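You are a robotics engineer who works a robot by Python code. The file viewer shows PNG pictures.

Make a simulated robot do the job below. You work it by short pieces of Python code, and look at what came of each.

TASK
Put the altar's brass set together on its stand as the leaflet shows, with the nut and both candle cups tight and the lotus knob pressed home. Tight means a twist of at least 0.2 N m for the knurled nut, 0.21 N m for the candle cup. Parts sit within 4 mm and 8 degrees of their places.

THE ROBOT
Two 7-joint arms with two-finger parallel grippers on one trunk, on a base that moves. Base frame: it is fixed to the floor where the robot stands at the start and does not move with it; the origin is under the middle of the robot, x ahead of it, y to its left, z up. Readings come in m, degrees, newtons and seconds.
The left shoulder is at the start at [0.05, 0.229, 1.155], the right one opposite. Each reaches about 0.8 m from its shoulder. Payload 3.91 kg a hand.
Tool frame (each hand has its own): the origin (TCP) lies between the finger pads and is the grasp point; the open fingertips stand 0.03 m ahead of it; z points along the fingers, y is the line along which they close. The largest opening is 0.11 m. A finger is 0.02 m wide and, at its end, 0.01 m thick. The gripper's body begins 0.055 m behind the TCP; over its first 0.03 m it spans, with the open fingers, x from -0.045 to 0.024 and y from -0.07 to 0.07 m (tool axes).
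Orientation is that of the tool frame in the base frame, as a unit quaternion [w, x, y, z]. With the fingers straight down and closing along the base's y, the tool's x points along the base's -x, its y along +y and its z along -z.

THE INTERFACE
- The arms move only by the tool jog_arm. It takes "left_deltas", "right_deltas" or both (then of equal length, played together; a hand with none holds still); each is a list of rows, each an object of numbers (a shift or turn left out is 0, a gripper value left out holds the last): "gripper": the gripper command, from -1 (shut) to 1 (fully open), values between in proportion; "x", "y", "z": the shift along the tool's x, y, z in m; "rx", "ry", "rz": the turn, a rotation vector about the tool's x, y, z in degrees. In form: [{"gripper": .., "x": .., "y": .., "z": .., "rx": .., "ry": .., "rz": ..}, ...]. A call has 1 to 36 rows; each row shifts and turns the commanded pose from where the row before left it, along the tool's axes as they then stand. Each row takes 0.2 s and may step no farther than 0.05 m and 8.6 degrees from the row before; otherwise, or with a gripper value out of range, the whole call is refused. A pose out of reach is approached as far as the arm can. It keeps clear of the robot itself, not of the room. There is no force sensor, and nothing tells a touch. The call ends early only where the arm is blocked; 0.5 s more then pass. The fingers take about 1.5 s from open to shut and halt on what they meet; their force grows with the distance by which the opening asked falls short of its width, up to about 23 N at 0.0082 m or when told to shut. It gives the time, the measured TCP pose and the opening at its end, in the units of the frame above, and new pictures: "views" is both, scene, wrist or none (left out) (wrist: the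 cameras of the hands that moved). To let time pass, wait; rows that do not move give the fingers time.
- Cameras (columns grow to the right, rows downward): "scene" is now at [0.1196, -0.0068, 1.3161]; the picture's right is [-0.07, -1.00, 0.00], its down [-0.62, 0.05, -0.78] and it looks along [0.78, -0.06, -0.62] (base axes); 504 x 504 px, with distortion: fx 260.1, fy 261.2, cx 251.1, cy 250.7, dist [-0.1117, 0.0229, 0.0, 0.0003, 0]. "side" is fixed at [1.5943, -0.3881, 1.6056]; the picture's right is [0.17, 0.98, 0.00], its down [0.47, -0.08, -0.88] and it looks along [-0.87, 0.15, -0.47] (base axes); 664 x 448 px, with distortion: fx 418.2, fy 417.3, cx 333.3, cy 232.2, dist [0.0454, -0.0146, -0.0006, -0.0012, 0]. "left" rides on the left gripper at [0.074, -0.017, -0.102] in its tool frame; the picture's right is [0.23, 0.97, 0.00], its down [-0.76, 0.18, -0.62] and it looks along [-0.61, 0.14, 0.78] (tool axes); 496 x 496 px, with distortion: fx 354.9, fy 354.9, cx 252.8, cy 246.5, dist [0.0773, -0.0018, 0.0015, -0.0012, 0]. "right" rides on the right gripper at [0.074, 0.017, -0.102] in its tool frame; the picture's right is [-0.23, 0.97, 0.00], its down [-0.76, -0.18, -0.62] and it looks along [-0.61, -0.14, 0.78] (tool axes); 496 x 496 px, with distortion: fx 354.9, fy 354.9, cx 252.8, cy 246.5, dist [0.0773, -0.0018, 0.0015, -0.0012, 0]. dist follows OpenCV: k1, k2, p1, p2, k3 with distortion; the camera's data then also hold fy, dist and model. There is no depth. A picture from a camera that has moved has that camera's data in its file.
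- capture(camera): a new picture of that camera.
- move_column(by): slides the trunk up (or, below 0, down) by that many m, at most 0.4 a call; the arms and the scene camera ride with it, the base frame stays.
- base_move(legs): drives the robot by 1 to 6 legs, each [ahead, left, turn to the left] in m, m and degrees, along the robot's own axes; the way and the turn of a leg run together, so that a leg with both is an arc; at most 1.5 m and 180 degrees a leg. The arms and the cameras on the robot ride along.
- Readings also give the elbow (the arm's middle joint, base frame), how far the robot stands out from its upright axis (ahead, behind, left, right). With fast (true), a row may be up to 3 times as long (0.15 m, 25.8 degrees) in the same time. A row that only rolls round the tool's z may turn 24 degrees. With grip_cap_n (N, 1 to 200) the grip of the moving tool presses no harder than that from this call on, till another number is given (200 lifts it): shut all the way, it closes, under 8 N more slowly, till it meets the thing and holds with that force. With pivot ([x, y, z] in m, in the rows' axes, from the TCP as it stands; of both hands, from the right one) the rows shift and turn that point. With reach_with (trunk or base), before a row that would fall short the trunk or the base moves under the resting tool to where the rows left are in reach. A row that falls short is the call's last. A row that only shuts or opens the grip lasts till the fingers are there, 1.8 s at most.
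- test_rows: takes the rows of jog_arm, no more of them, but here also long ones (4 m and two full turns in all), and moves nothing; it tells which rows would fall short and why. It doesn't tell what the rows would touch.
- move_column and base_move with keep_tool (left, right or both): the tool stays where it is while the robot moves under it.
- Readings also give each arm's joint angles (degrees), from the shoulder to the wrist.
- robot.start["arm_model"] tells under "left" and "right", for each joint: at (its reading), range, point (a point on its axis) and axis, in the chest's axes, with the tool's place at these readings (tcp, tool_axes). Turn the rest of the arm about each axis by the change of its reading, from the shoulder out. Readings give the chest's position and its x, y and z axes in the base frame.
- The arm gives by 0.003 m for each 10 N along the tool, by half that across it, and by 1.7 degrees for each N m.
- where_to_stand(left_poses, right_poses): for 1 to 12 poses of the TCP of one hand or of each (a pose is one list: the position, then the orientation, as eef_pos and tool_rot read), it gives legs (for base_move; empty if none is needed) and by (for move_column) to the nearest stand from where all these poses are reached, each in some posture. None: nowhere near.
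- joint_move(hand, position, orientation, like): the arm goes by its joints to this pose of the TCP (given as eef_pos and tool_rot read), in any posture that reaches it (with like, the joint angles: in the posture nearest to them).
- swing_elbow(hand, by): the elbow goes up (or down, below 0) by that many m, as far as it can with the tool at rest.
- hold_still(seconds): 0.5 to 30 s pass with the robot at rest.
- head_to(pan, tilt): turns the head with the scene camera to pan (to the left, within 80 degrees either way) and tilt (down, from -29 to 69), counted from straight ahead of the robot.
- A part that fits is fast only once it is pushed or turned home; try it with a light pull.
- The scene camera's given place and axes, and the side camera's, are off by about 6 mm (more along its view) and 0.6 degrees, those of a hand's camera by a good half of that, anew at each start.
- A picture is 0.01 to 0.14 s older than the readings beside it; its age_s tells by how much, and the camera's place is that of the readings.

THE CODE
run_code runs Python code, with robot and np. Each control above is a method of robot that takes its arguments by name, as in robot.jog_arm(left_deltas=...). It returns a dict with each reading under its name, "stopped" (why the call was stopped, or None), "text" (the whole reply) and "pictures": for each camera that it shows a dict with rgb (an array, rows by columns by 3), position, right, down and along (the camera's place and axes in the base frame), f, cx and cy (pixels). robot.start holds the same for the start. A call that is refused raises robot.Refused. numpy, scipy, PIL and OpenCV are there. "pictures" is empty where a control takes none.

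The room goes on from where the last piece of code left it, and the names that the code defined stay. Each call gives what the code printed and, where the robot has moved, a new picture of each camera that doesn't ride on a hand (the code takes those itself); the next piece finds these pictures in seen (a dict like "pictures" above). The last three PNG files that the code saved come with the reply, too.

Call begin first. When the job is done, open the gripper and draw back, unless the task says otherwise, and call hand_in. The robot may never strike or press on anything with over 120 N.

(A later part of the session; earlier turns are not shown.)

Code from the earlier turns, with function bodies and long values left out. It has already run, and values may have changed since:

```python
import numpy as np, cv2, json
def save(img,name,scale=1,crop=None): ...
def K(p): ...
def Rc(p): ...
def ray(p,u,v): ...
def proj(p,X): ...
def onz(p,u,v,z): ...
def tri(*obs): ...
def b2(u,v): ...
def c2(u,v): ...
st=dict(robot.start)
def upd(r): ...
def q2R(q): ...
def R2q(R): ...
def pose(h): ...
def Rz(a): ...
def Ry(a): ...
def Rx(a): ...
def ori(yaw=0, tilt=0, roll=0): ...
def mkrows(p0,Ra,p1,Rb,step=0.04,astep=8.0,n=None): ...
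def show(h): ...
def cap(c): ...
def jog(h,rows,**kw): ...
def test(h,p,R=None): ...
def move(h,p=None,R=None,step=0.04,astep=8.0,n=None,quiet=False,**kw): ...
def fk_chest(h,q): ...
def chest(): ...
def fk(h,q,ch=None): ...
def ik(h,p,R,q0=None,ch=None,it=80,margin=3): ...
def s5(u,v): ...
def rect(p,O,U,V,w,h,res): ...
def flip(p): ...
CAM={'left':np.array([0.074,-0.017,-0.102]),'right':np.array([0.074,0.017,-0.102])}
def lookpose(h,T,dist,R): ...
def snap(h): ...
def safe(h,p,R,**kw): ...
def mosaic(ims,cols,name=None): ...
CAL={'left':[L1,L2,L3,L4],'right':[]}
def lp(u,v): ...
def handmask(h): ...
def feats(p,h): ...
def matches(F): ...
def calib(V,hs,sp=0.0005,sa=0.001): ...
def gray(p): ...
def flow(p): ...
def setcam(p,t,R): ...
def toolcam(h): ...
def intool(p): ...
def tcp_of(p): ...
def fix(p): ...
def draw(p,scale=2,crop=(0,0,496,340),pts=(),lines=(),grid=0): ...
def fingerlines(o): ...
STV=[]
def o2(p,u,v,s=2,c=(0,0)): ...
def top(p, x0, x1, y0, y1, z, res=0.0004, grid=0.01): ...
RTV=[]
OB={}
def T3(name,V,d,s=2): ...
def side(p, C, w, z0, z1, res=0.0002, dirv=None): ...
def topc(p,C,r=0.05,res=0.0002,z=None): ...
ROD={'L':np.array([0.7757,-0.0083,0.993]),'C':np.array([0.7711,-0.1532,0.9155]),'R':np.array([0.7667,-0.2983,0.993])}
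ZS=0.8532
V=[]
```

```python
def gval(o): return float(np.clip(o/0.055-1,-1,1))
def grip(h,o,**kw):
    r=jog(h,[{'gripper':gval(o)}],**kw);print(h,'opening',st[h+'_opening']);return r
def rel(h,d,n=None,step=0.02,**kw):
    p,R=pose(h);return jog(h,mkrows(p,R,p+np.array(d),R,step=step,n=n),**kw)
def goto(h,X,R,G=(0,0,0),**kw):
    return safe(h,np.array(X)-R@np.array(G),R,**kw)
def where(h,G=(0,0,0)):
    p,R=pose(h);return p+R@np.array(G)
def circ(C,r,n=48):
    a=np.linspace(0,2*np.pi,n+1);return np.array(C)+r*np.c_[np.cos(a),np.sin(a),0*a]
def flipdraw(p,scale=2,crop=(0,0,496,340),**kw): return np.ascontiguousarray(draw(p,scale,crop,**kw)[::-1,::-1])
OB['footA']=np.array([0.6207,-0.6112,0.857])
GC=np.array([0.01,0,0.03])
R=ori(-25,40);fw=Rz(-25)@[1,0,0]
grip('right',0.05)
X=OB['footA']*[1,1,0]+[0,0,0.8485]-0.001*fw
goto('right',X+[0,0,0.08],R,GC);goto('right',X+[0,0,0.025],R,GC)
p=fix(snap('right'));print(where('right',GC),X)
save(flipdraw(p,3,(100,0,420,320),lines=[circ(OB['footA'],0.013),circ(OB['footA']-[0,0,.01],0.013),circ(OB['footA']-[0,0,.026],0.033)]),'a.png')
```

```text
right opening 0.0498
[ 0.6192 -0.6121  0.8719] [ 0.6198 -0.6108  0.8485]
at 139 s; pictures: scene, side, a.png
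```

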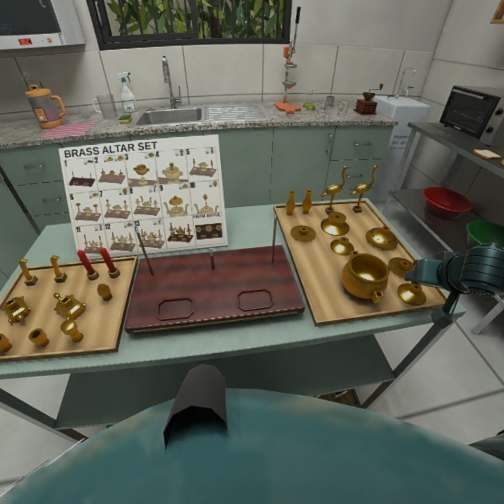

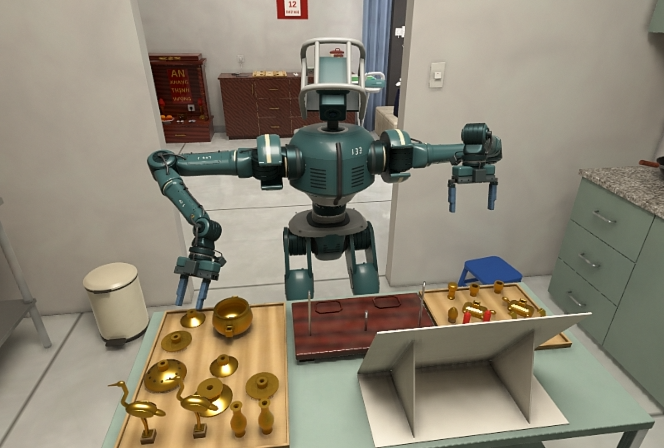

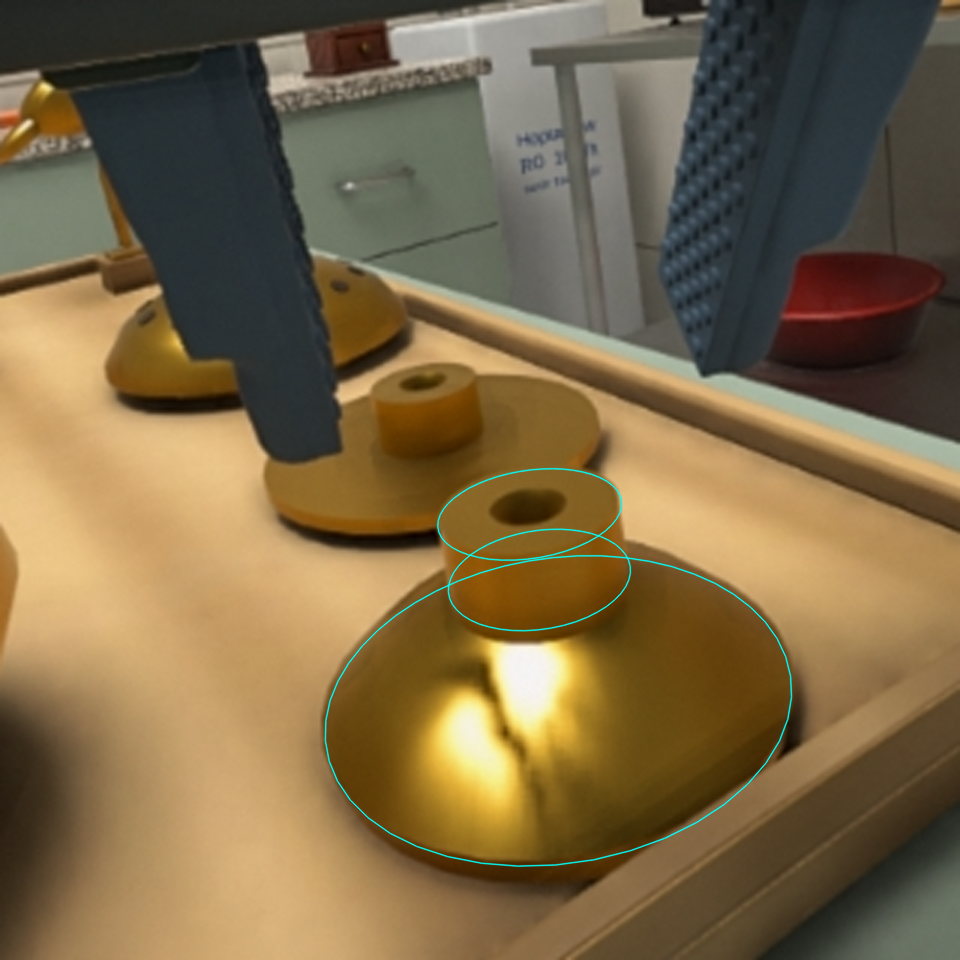

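```python
X=OB['footA']*[1,1,0]+[0,0,0.847]-0.0005*fw
goto('right',X,R,GC,step=0.01)
grip('right',0)
p=fix(snap('right'));t,Rt=p['T']
H=Rt.T@(OB['footA']-t);print('top in tool',H, where('right',GC))
def footlines(C): return [circ(C,0.013),circ(C-[0,0,.012],0.013),circ(C-[0,0,.026],0.0335)]
a=flipdraw(p,3,(120,30,400,280),lines=footlines(OB['footA']))
rel('right',[0,0,0.04],step=0.01)
p=fix(snap('right'));t,Rt=p['T']
b=flipdraw(p,3,(120,30,400,280),lines=footlines(t+Rt@H));_=mosaic([a,b],2,'a.png');print(st['right_opening'])
```

```text
right opening 0.0237
top in tool [ 0.0042 -0.0001  0.0213] [ 0.6213 -0.6108  0.8471]
0.0238
at 142 s; pictures: scene, side, a.png
```

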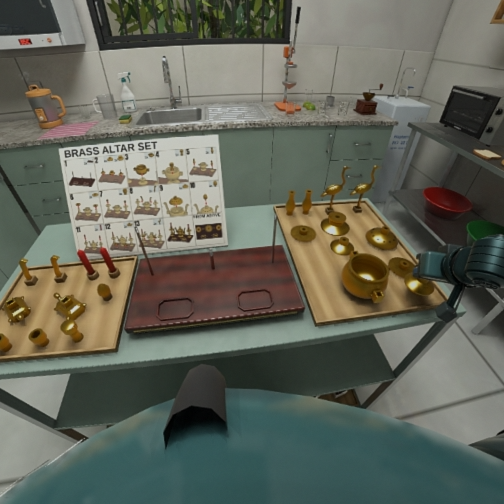

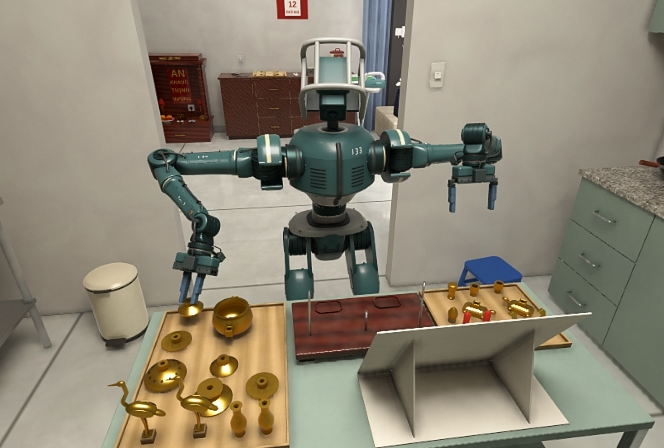

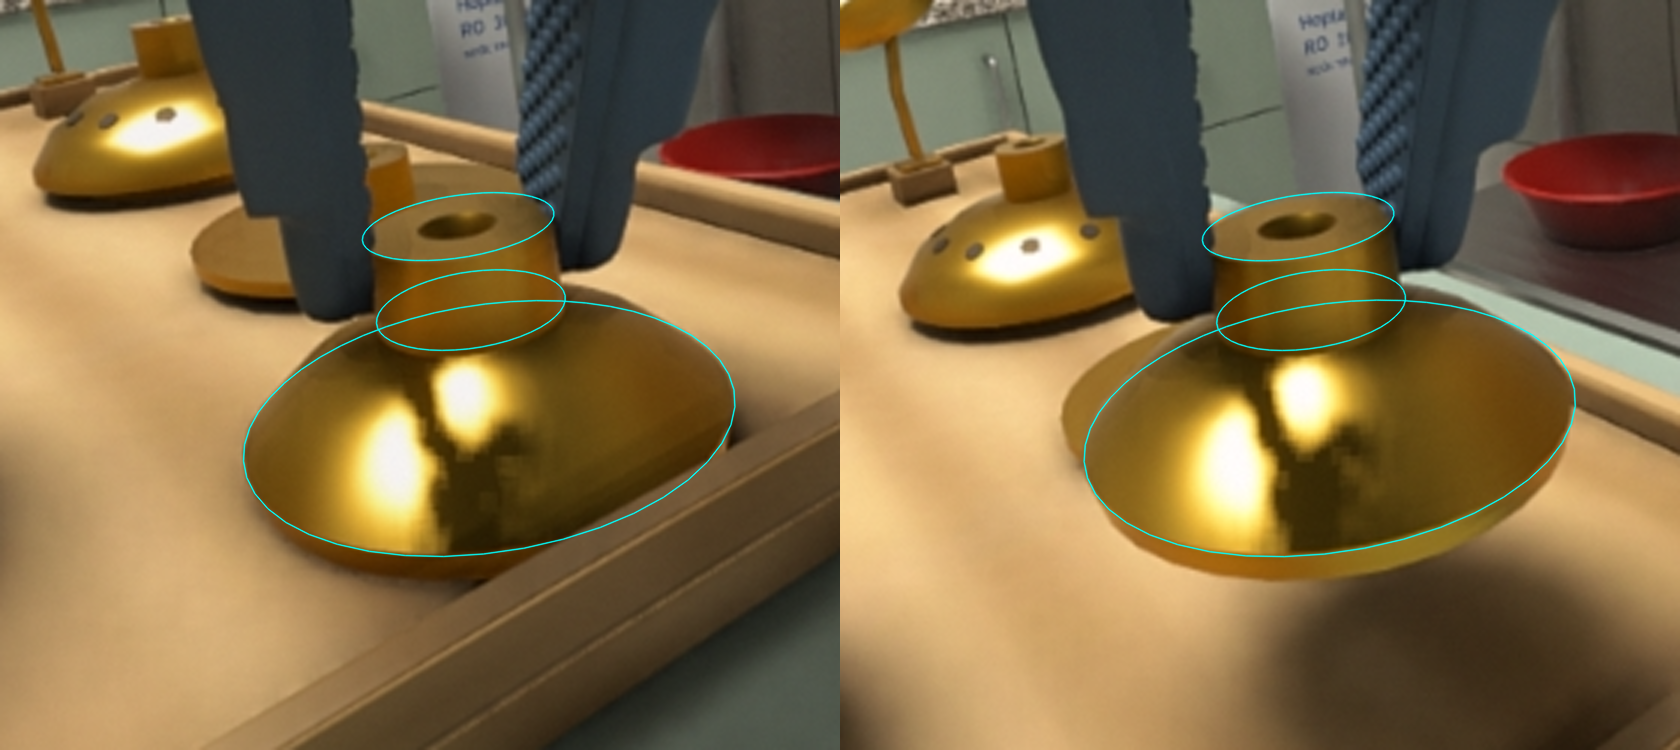

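```python
HB=H+Rt.T@np.array([0,0,-0.029])   # centre of the foot's underside in the tool frame
Rp=ori(20,40)
goto('right',[0.62,-0.58,1.03],R,HB)
goto('right',[0.70,-0.25,1.03],ori(5,40),HB)
goto('right',ROD['L']+[0,0,0.025],Rp,HB)
goto('right',ROD['L']+[0,0,0.008],Rp,HB)
def observe(h,T,yaw,dist=0.28,tilt=60,roll=0,go=True):
    R=ori(yaw,tilt,roll);p=lookpose(h,T,dist,R);print('obs tcp',p,'cam',p+R@CAM[h])
    return safe(h,p,R) if go else test(h,p,R)['text']
observe('left',ROD['L'],-70,0.29,60)
def two(C,w=0.09,dz=(-0.05,0.04),res=0.00015,name='a.png',hs=('right','left')):
    ims=[];ps=[]
    for h in hs:
        p=fix(snap(h));ps.append(p);a=side(p,C,w,C[2]+dz[0],C[2]+dz[1]+1e-9,res)
        u=int(round(w/2/res));a[::6,u]=(0,255,255);ims.append(a)
        d=C[:2]-p['position'][:2];d/=np.linalg.norm(d);print(h,'picture right =',np.array([d[1],-d[0]]),'centre col',u+(len(ims)-1)*a.shape[1])
    mosaic(ims,len(ims),name);return ps
ps=two(ROD['L']);print(where('right',HB))
```

```text
right at [ 0.6072 -0.5699  1.0793] err mm [-3.3  5.5  1.3] deg [-0.3  0.2  0.2] open 0.0238 J [87.4, 94.4, -71.2, 132.9, 65.6, -83.6, 62.7]
right at [ 0.6931 -0.2544  1.0797] err mm [ 3.6 -3.7  1.7] deg [ 0.3 -0.2 -0.2] open 0.0238 J [90.4, 37.8, -75.7, 121.1, 58.6, -92.4, 74.2]
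obs tcp [0.7096 0.1403 1.0301] cam [0.6508 0.2523 1.017 ]
right picture right = [ 0.2232 -0.9748] centre col 300
left picture right = [-0.8978 -0.4403] centre col 900
[ 0.7753 -0.0095  1.0009]
at 151 s; pictures: scene, side, a.png
```

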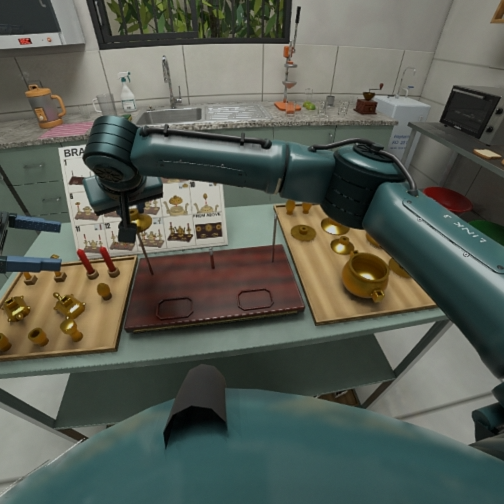

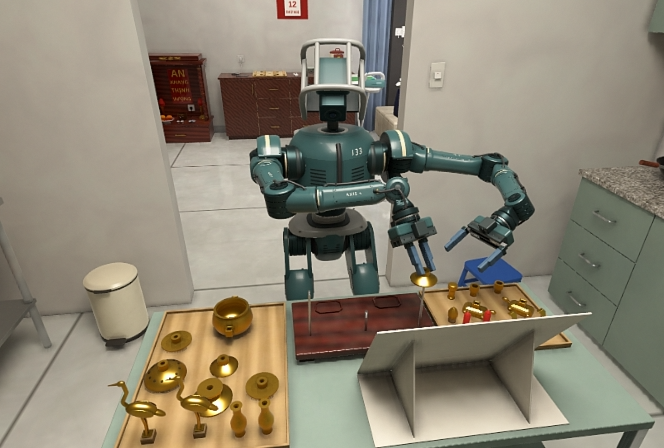

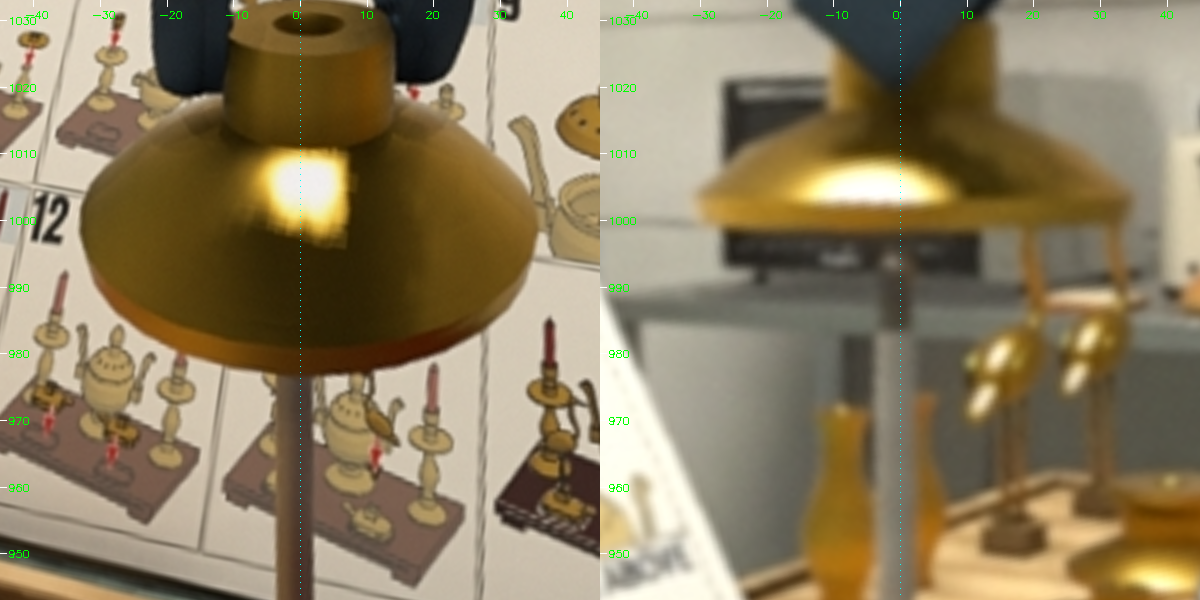

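```python
def corr(ps,C,offs,res=0.00015):
    A=[]
    for p in ps:
        d=C[:2]-p['position'][:2];d/=np.linalg.norm(d);A.append([d[1],-d[0]])
    d=-np.linalg.solve(np.array(A),np.array(offs)*res);print('correction mm',d*1e3);return np.r_[d,0]
rel('right',corr(ps,ROD['L'],[14.5,19])+[0,0,-0.001])
ps=two(ROD['L']);print(where('right',HB))
```

```text
correction mm [1.87   2.6595]
right picture right = [ 0.2132 -0.977 ] centre col 300
left picture right = [-0.8976 -0.4408] centre col 900
[ 0.7776 -0.0076  0.9987]
at 152 s; pictures: scene, side, a.png
```

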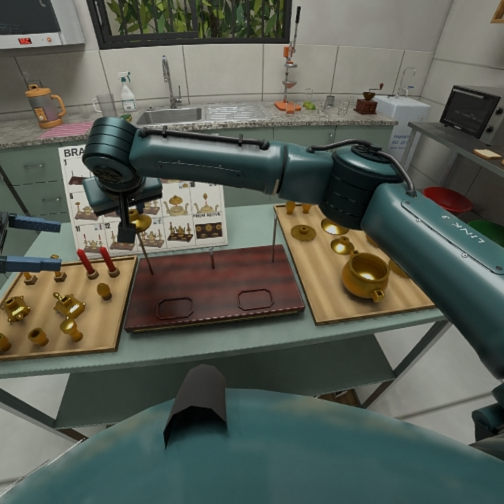

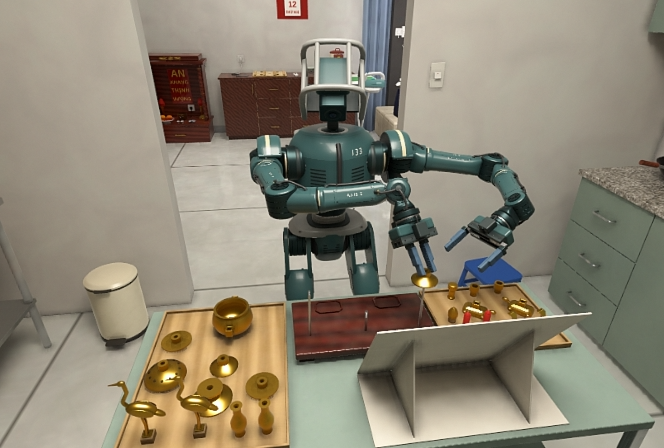

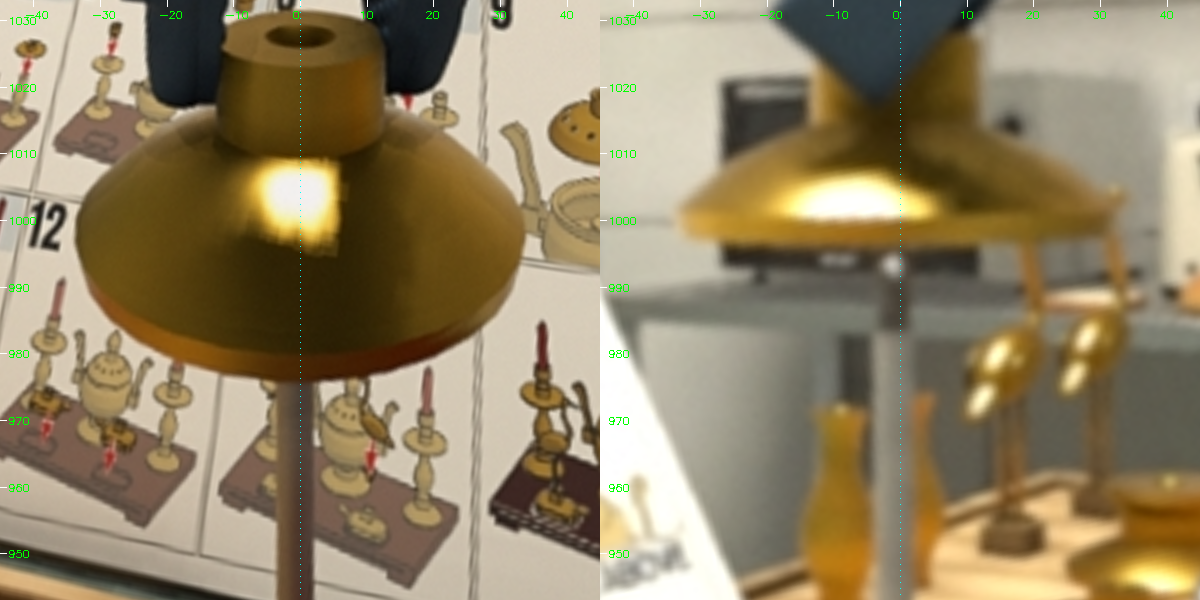

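```python
rel('right',corr(ps,ROD['L'],[5,2]))
rel('right',[0,0,-0.012],step=0.003);print(where('right',HB))
z=where('right',HB)[2]
if z<0.989: rel('right',[0,0,-0.024],step=0.004)
ps=two(ROD['L'],dz=(-0.06,0.03));print(where('right',HB),st['right_opening'])
```

```text
correction mm [-0.0386  0.7592]
[ 0.7768 -0.005   0.9862]
right picture right = [ 0.2096 -0.9778] centre col 300
left picture right = [-0.8972 -0.4416] centre col 900
[ 0.7774 -0.007   0.9616] 0.0238
at 155 s; pictures: scene, side, a.png
```

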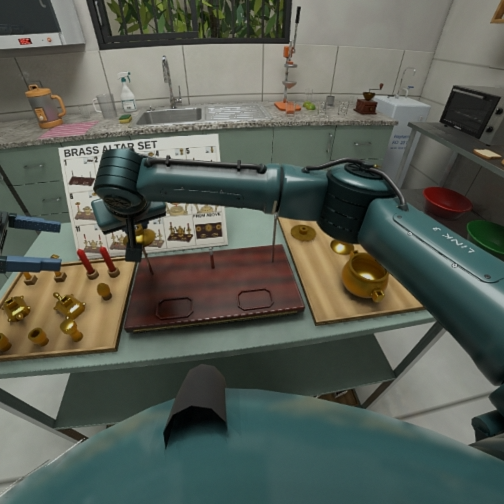

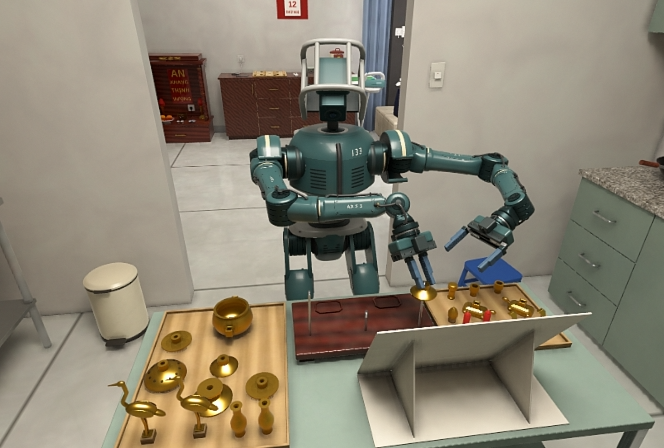

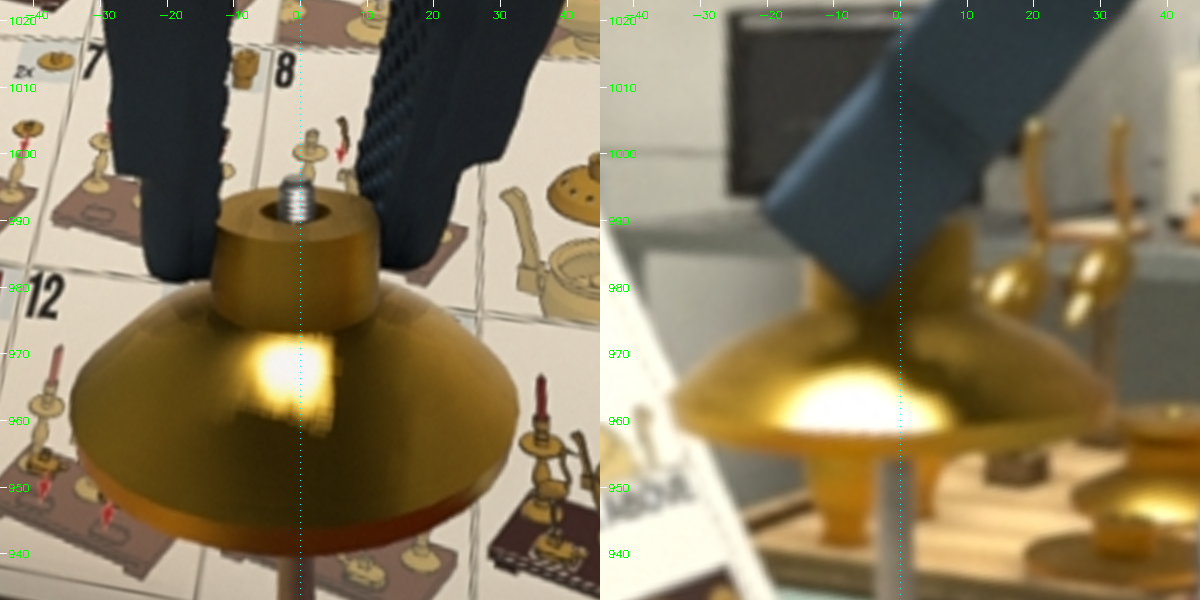

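```python
rel('right',[0,0,-0.07],step=0.008);print(where('right',HB))
p=fix(snap('left'));save(side(p,ROD['L'],0.2,0.85,1.05,0.0004),'a.png')
```

```text
[ 0.7778 -0.0064  0.8916]
at 158 s; pictures: scene, side, a.png
```

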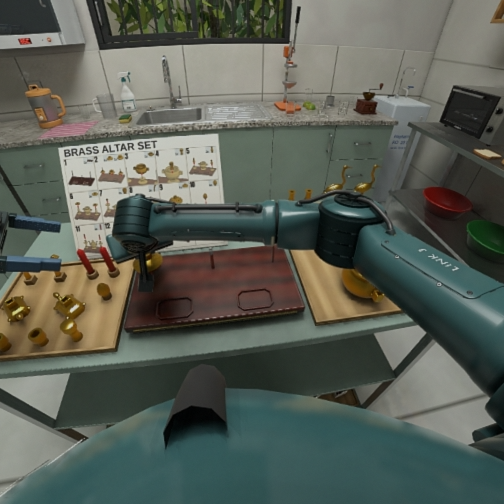

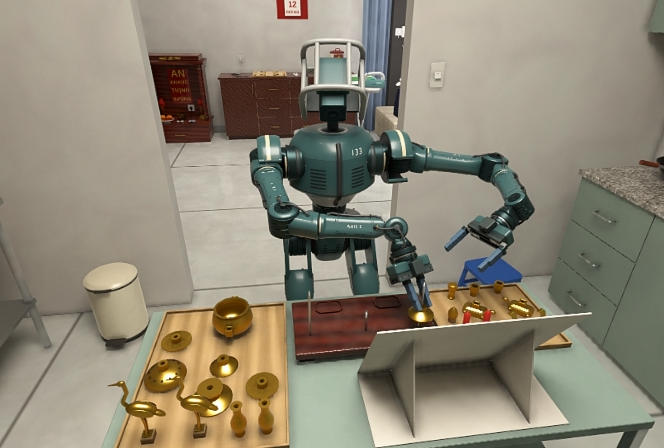

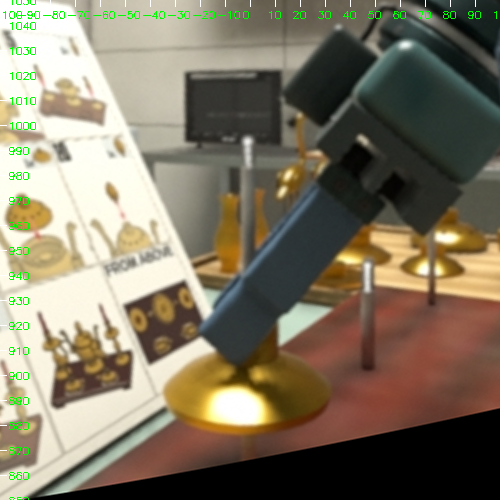

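```python
z=where('right',HB)[2];rel('right',[0,0,ZS-z-0.0003],step=0.005);print(where('right',HB))
grip('right',0.05)
jog('right',[{'z':-0.02}]*4)
rel('right',[0,0,0.12],step=0.04)
print(where('right',GC))
p=fix(snap('left'));a=side(p,ROD['L'],0.1,0.82,0.92,0.0002)
# look at the second foot from above
R=ori(-50,0);move('right',[0.70,-0.25,1.08],ori(-10,20),quiet=True)
move('right',[0.75,-0.43,1.08],ori(-40,10),quiet=True)
p=lookpose('right',OB['footB'],0.25,ori(-50,5));print(p);safe('right',p,ori(-50,5))
p=fix(snap('right'));_=mosaic([a,topc(p,OB['footB'],0.05,0.0002,z=0.857)],2,'a.png')
```

```text
[ 0.7782 -0.0064  0.854 ]
right opening 0.0497
[ 0.7279 -0.0246  1.0528]
right at [ 0.7023 -0.2524  1.0763] err mm [ 2.3 -2.4 -3.7] deg [ 0.3  0.2 -0.1] open 0.0497 J [91.4, 29.2, -73.9, 103.0, 74.9, -103.1, 79.7]
right at [ 0.7515 -0.4258  1.0794] err mm [ 1.5  4.2 -0.6] deg [-0.1  0.  -0.2] open 0.0497 J [94.2, 44.1, -76.6, 85.7, 81.6, -105.0, 79.6]
[ 0.7911 -0.4788  0.9767]
at 169 s; pictures: scene, side, a.png
```

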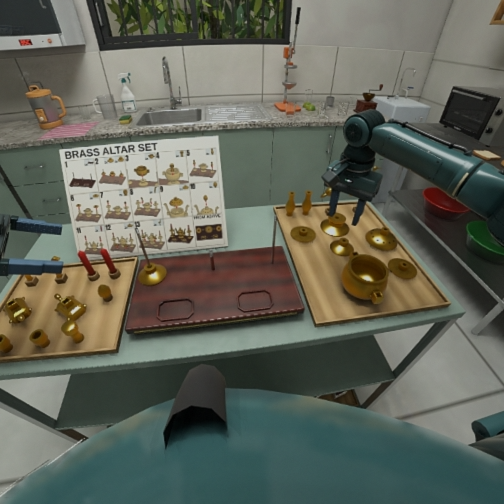

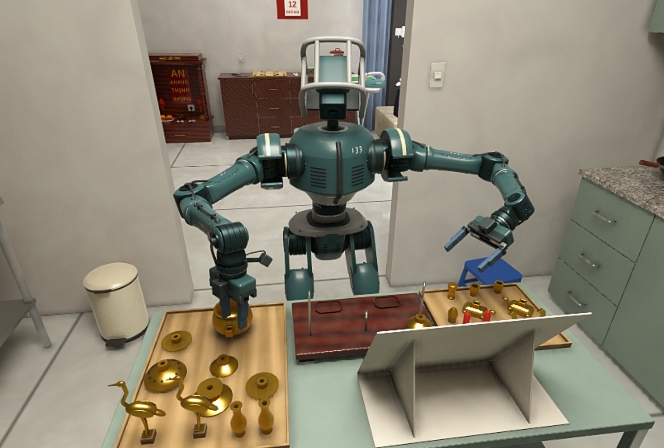

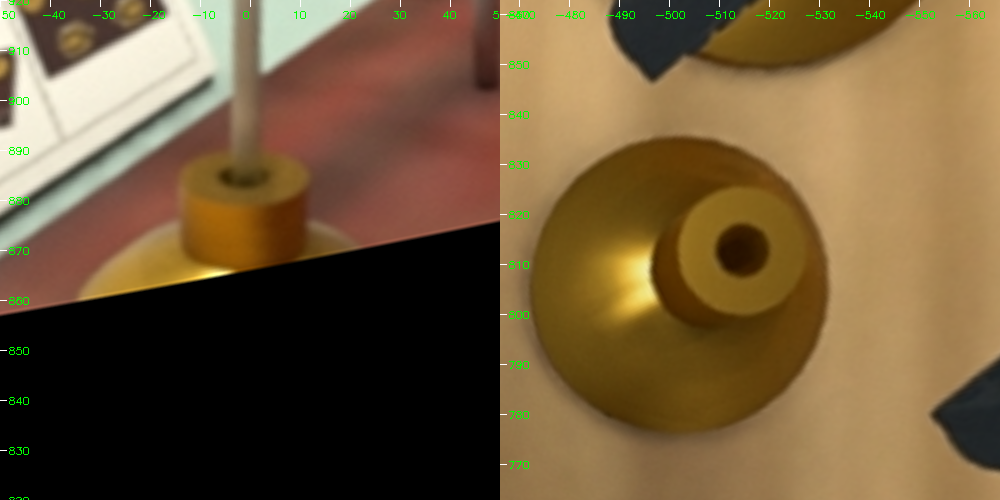

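```python
OB['footB']=np.array([0.8128,-0.5150,0.857])
R=ori(-60,40);fw=Rz(-60)@[1,0,0]
X=OB['footB']*[1,1,0]+[0,0,0.847]-0.0015*fw
goto('right',X+[0,0,0.09],R,GC);goto('right',X+[0,0,0.02],R,GC,step=0.02)
p=fix(snap('right'));print(where('right',GC),X)
save(flipdraw(p,3,(120,0,400,280),lines=footlines(OB['footB'])),'a.png')
```

```text
right at [ 0.8072 -0.5061  0.9697] err mm [ 1.  -2.5  3.3] deg [ 0.5 -0.2  0.3] open 0.0497 J [85.5, 43.4, -90.6, 83.2, 48.0, -92.7, 100.1]
right at [ 0.8038 -0.5039  0.8985] err mm [-2.4 -0.3  2.1] deg [-0.1 -0.1 -0.2] open 0.0497 J [79.6, 41.3, -94.2, 80.2, 44.6, -87.1, 105.4]
[ 0.8096 -0.514   0.8691] [ 0.812  -0.5137  0.847 ]
at 171 s; pictures: scene, side, a.png
```

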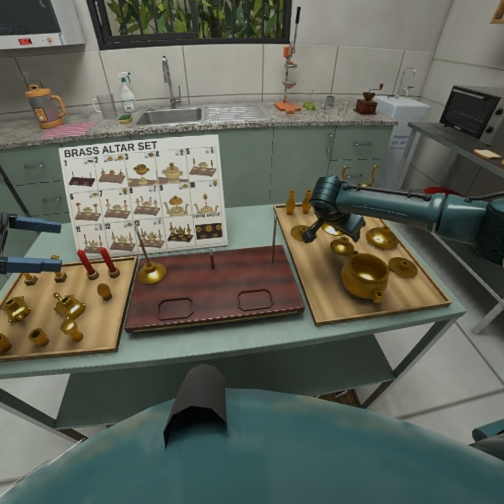

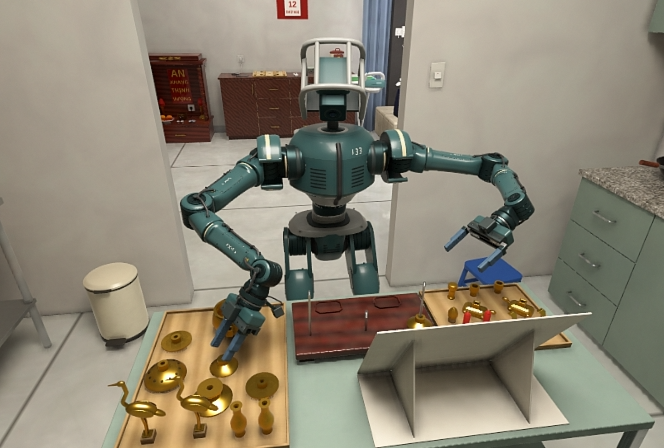

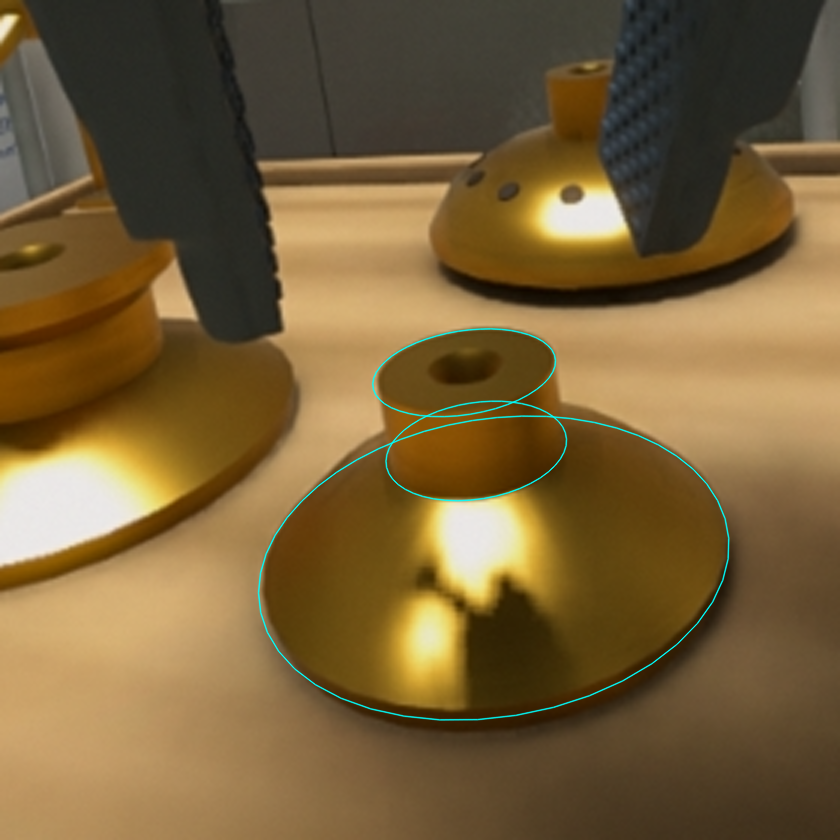

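```python
goto('right',X,R,GC,step=0.01)
grip('right',0)
p=fix(snap('right'));t,Rt=p['T']
H=Rt.T@(OB['footB']-t);H[1]=0;print('top in tool',H, where('right',GC))
HB=H+Rt.T@np.array([0,0,-0.029])
rel('right',[0,0,0.03],step=0.01)
goto('right',[0.81,-0.515,1.03],R,HB)
Rp=ori(5,40)
ROD['L']=np.array([0.7765,-0.0070,0.994]);ROD['R']=np.array([0.7672,-0.2980,0.994])
goto('right',ROD['R']+[0,0,0.03],Rp,HB)
goto('right',ROD['R']+[0,0,0.007],Rp,HB)
move('left',[0.69,0.12,1.08],ori(-70,56),quiet=True)
observe('left',ROD['R'],-75,0.31,56)
ps=two(ROD['R']);print(where('right',HB),st['right_opening'])
```

```text
right opening 0.0247
top in tool [0.0011 0.     0.0219] [ 0.8131 -0.5121  0.8454]
right at [ 0.7979 -0.5049  1.0775] err mm [-5.3 -1.3  1. ] deg [-0.  -0.3  0.5] open 0.0238 J [94.9, 44.2, -85.8, 85.3, 52.3, -103.0, 93.5]
right at [ 0.7572 -0.2988  1.0679] err mm [ 3.2  0.6 -2.6] deg [-0.4  0.1 -0.3] open 0.0238 J [93.8, 42.8, -84.1, 110.1, 59.7, -79.0, 64.3]
left at [0.6908 0.1231 1.0833] err mm [0.8 3.1 3.3] deg [-0.   0.   0.2] open 0.1098 J [79.3, 76.2, -71.6, 101.1, 131.8, -60.3, -54.1]
obs tcp [ 0.7081 -0.1285  1.0453] cam [ 0.6591 -0.0113  1.041 ]
left at [ 0.7047 -0.1285  1.0458] err mm [-3.4  0.   0.5] deg [ 0.1  0.4 -0.3] open 0.1098 J [83.5, 43.1, -83.7, 104.5, 104.6, -39.5, -22.4]
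right picture right = [-0.0466 -0.9989] centre col 300
left picture right = [-0.9289 -0.3704] centre col 900
[ 0.7674 -0.2966  1.0004] 0.0238
at 182 s; pictures: scene, side, a.png
```

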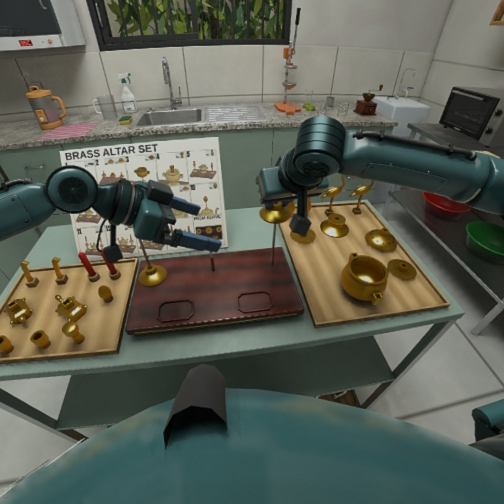

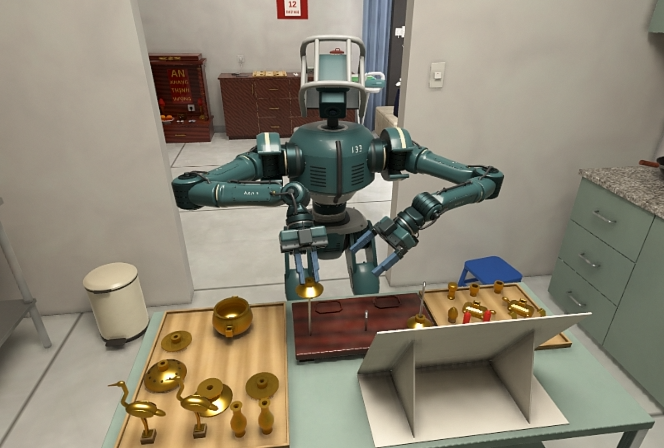

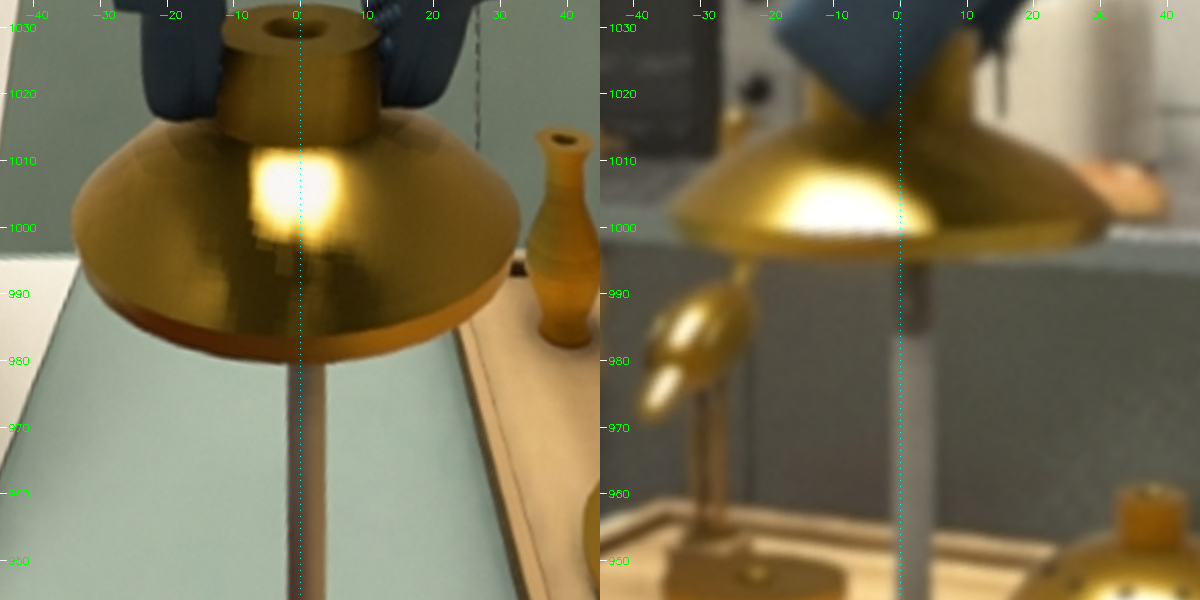

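```python
rel('right',corr(ps,ROD['R'],[-10,-23]))
ps=two(ROD['R'],dz=(-0.03,0.04));print(where('right',HB))
```

```text
correction mm [-3.1744 -1.3536]
right picture right = [-0.0398 -0.9992] centre col 300
left picture right = [-0.9291 -0.3698] centre col 900
[ 0.7658 -0.2981  1.0017]
at 182 s; pictures: scene, side, a.png
```

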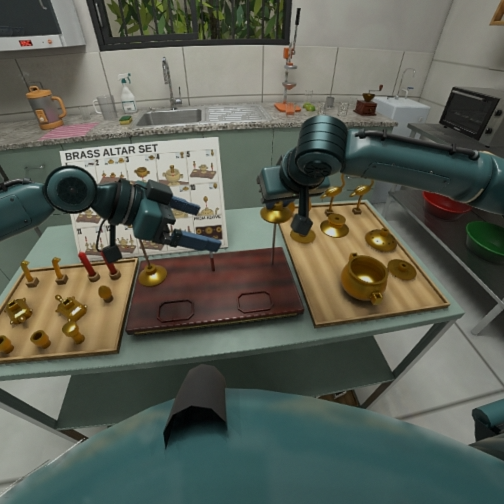

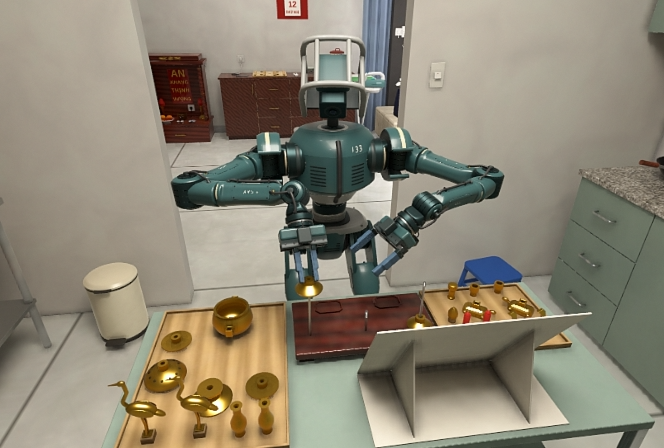

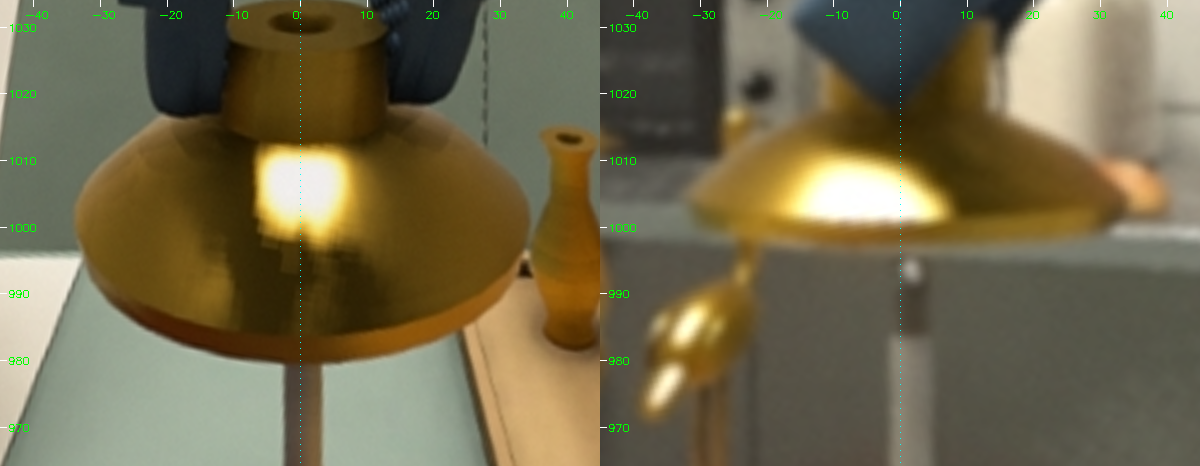

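```python
def descend(h,G,steps,step=0.004,tol=0.003):
    z0=where(h,G)[2];tot=0
    for s in steps:
        r=rel(h,[0,0,-s],step=step);tot+=s;w=where(h,G);lag=w[2]-(z0-tot)
        print('down',round(tot*1e3,1),w,'lag mm',round(lag*1e3,1))
        if lag>tol or r.get('stopped'): print('HELD UP');return False
    return True
rel('right',corr(ps,ROD['R'],[0,-4]))
ok=descend('right',HB,[0.012,0.006,0.022])
ps=two(ROD['R'],dz=(-0.06,0.01))
```

```text
correction mm [-0.6562  0.0261]
down 12.0 [ 0.7657 -0.2992  0.9896] lag mm -0.9
down 18.0 [ 0.7646 -0.2983  0.9837] lag mm -0.8
down 40.0 [ 0.7643 -0.2981  0.9622] lag mm -0.3
right picture right = [-0.0302 -0.9995] centre col 300
left picture right = [-0.9295 -0.3689] centre col 900
at 186 s; pictures: scene, side, a.png
```

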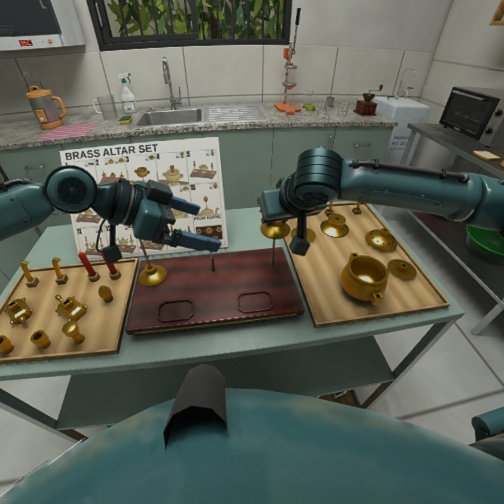

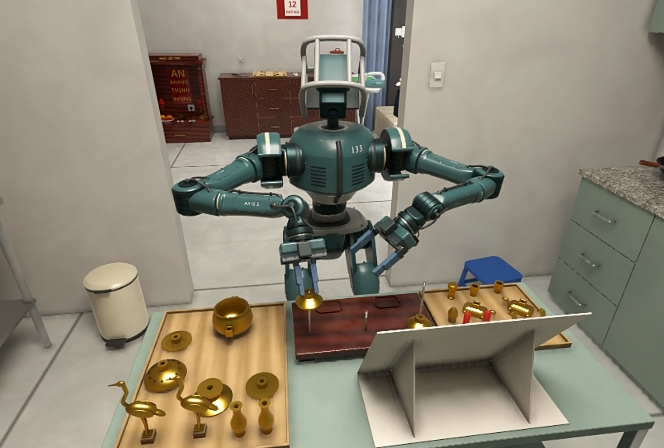

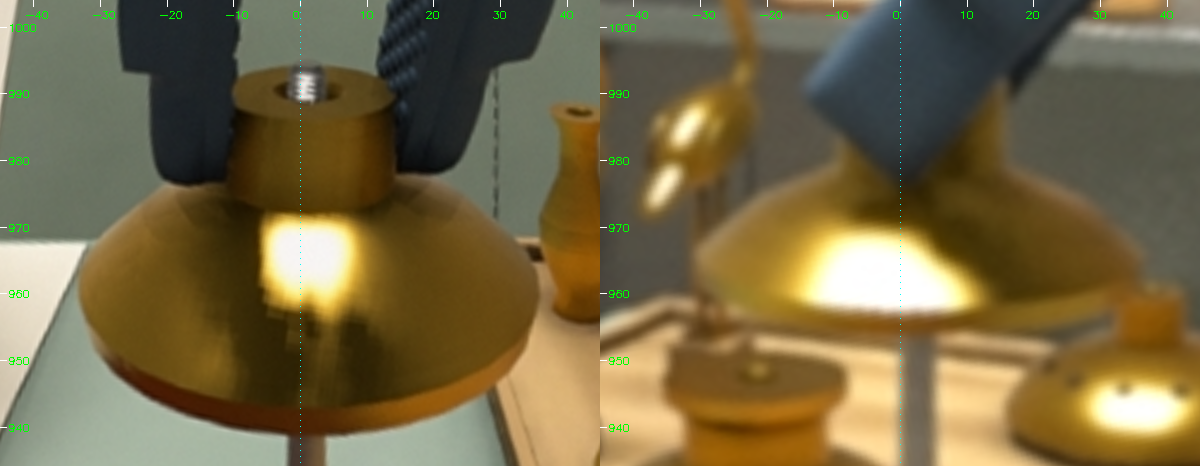

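```python
z=where('right',HB)[2]
ok=descend('right',HB,[0.05,0.04,z-0.09-ZS+0.0003],step=0.008)
grip('right',0.05)
jog('right',[{'z':-0.02}]*4)
rel('right',[0,0,0.12],step=0.04)
p=fix(snap('left'));a=side(p,ROD['R'],0.1,0.82,0.92,0.0002)
move('left',[0.69,0.10,1.08],ori(-70,56),quiet=True)
grip('right',0.08)
move('right',[0.76,-0.44,1.08],ori(-20,20),quiet=True)
R=ori(-25,15);p=lookpose('right',OB['cfoot'],0.25,R);print(p);safe('right',p,R)
p=fix(snap('right'));_=mosaic([a,topc(p,OB['cfoot'],0.05,0.0002,z=0.866)],2,'a.png')
```

```text
down 50.0 [ 0.7639 -0.2991  0.9107] lag mm -1.5
down 90.0 [ 0.7632 -0.2969  0.8714] lag mm -0.8
down 109.3 [ 0.7648 -0.2975  0.8538] lag mm 0.9
right opening 0.05
left at [0.691  0.1006 1.0768] err mm [ 1.   0.6 -3.2] deg [-0.1 -0.2  0.2] open 0.1098 J [74.8, 74.5, -67.9, 103.7, 128.6, -57.5, -51.2]
right opening 0.0799
[ 0.8534 -0.5034  0.9765]
at 199 s; pictures: scene, side, a.png
```

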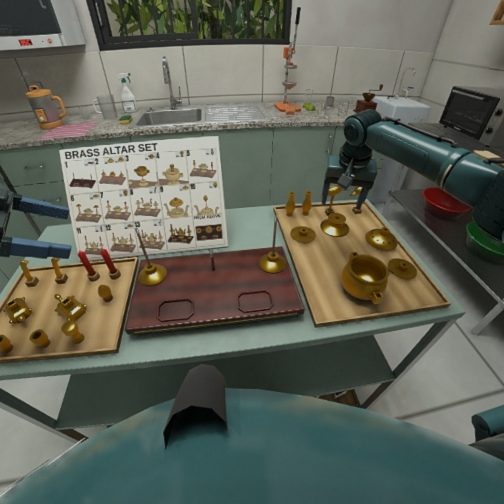

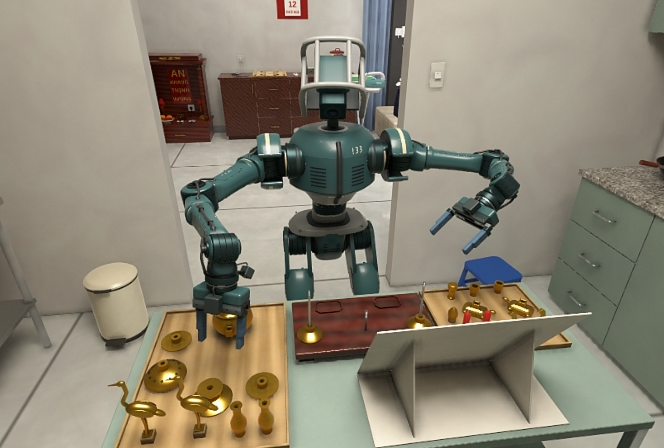

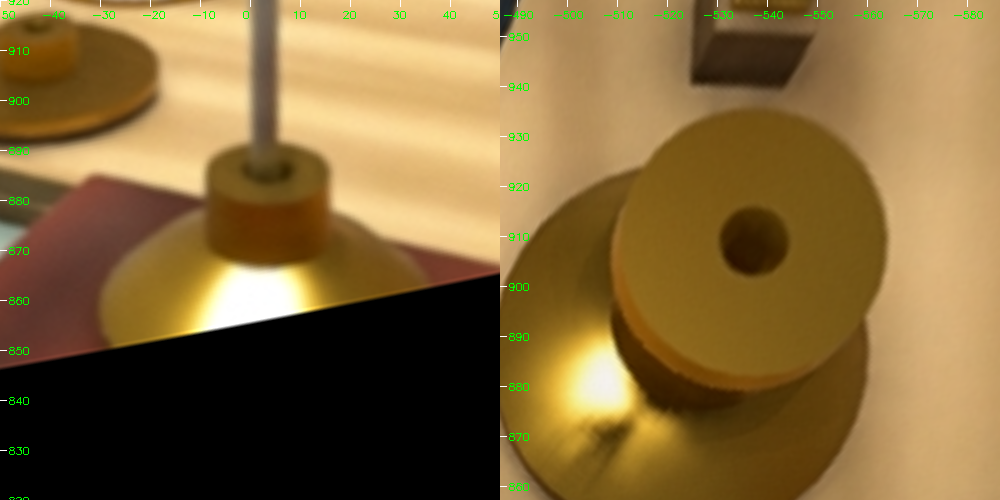

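```python
OB['cfoot']=np.array([0.908,-0.5368,0.867])
def cfl(C): return [circ(C,0.0265),circ(C-[0,0,.005],0.0265),circ(C-[0,0,.035],0.044)]
R=ori(-25,35);fw=Rz(-25)@[1,0,0]
X=OB['cfoot']*[1,1,0]+[0,0,0.854]-0.002*fw
goto('right',X+[-0.02,0.01,0.07],R,GC);goto('right',X+[0,0,0.02],R,GC,step=0.02)
p=fix(snap('right'));print(where('right',GC),X)
save(flipdraw(p,2.5,(80,0,440,280),lines=cfl(OB['cfoot'])),'a.png')
```

```text
[ 0.9066 -0.5359  0.874 ] [ 0.9062 -0.536   0.854 ]
at 201 s; pictures: scene, side, a.png
```

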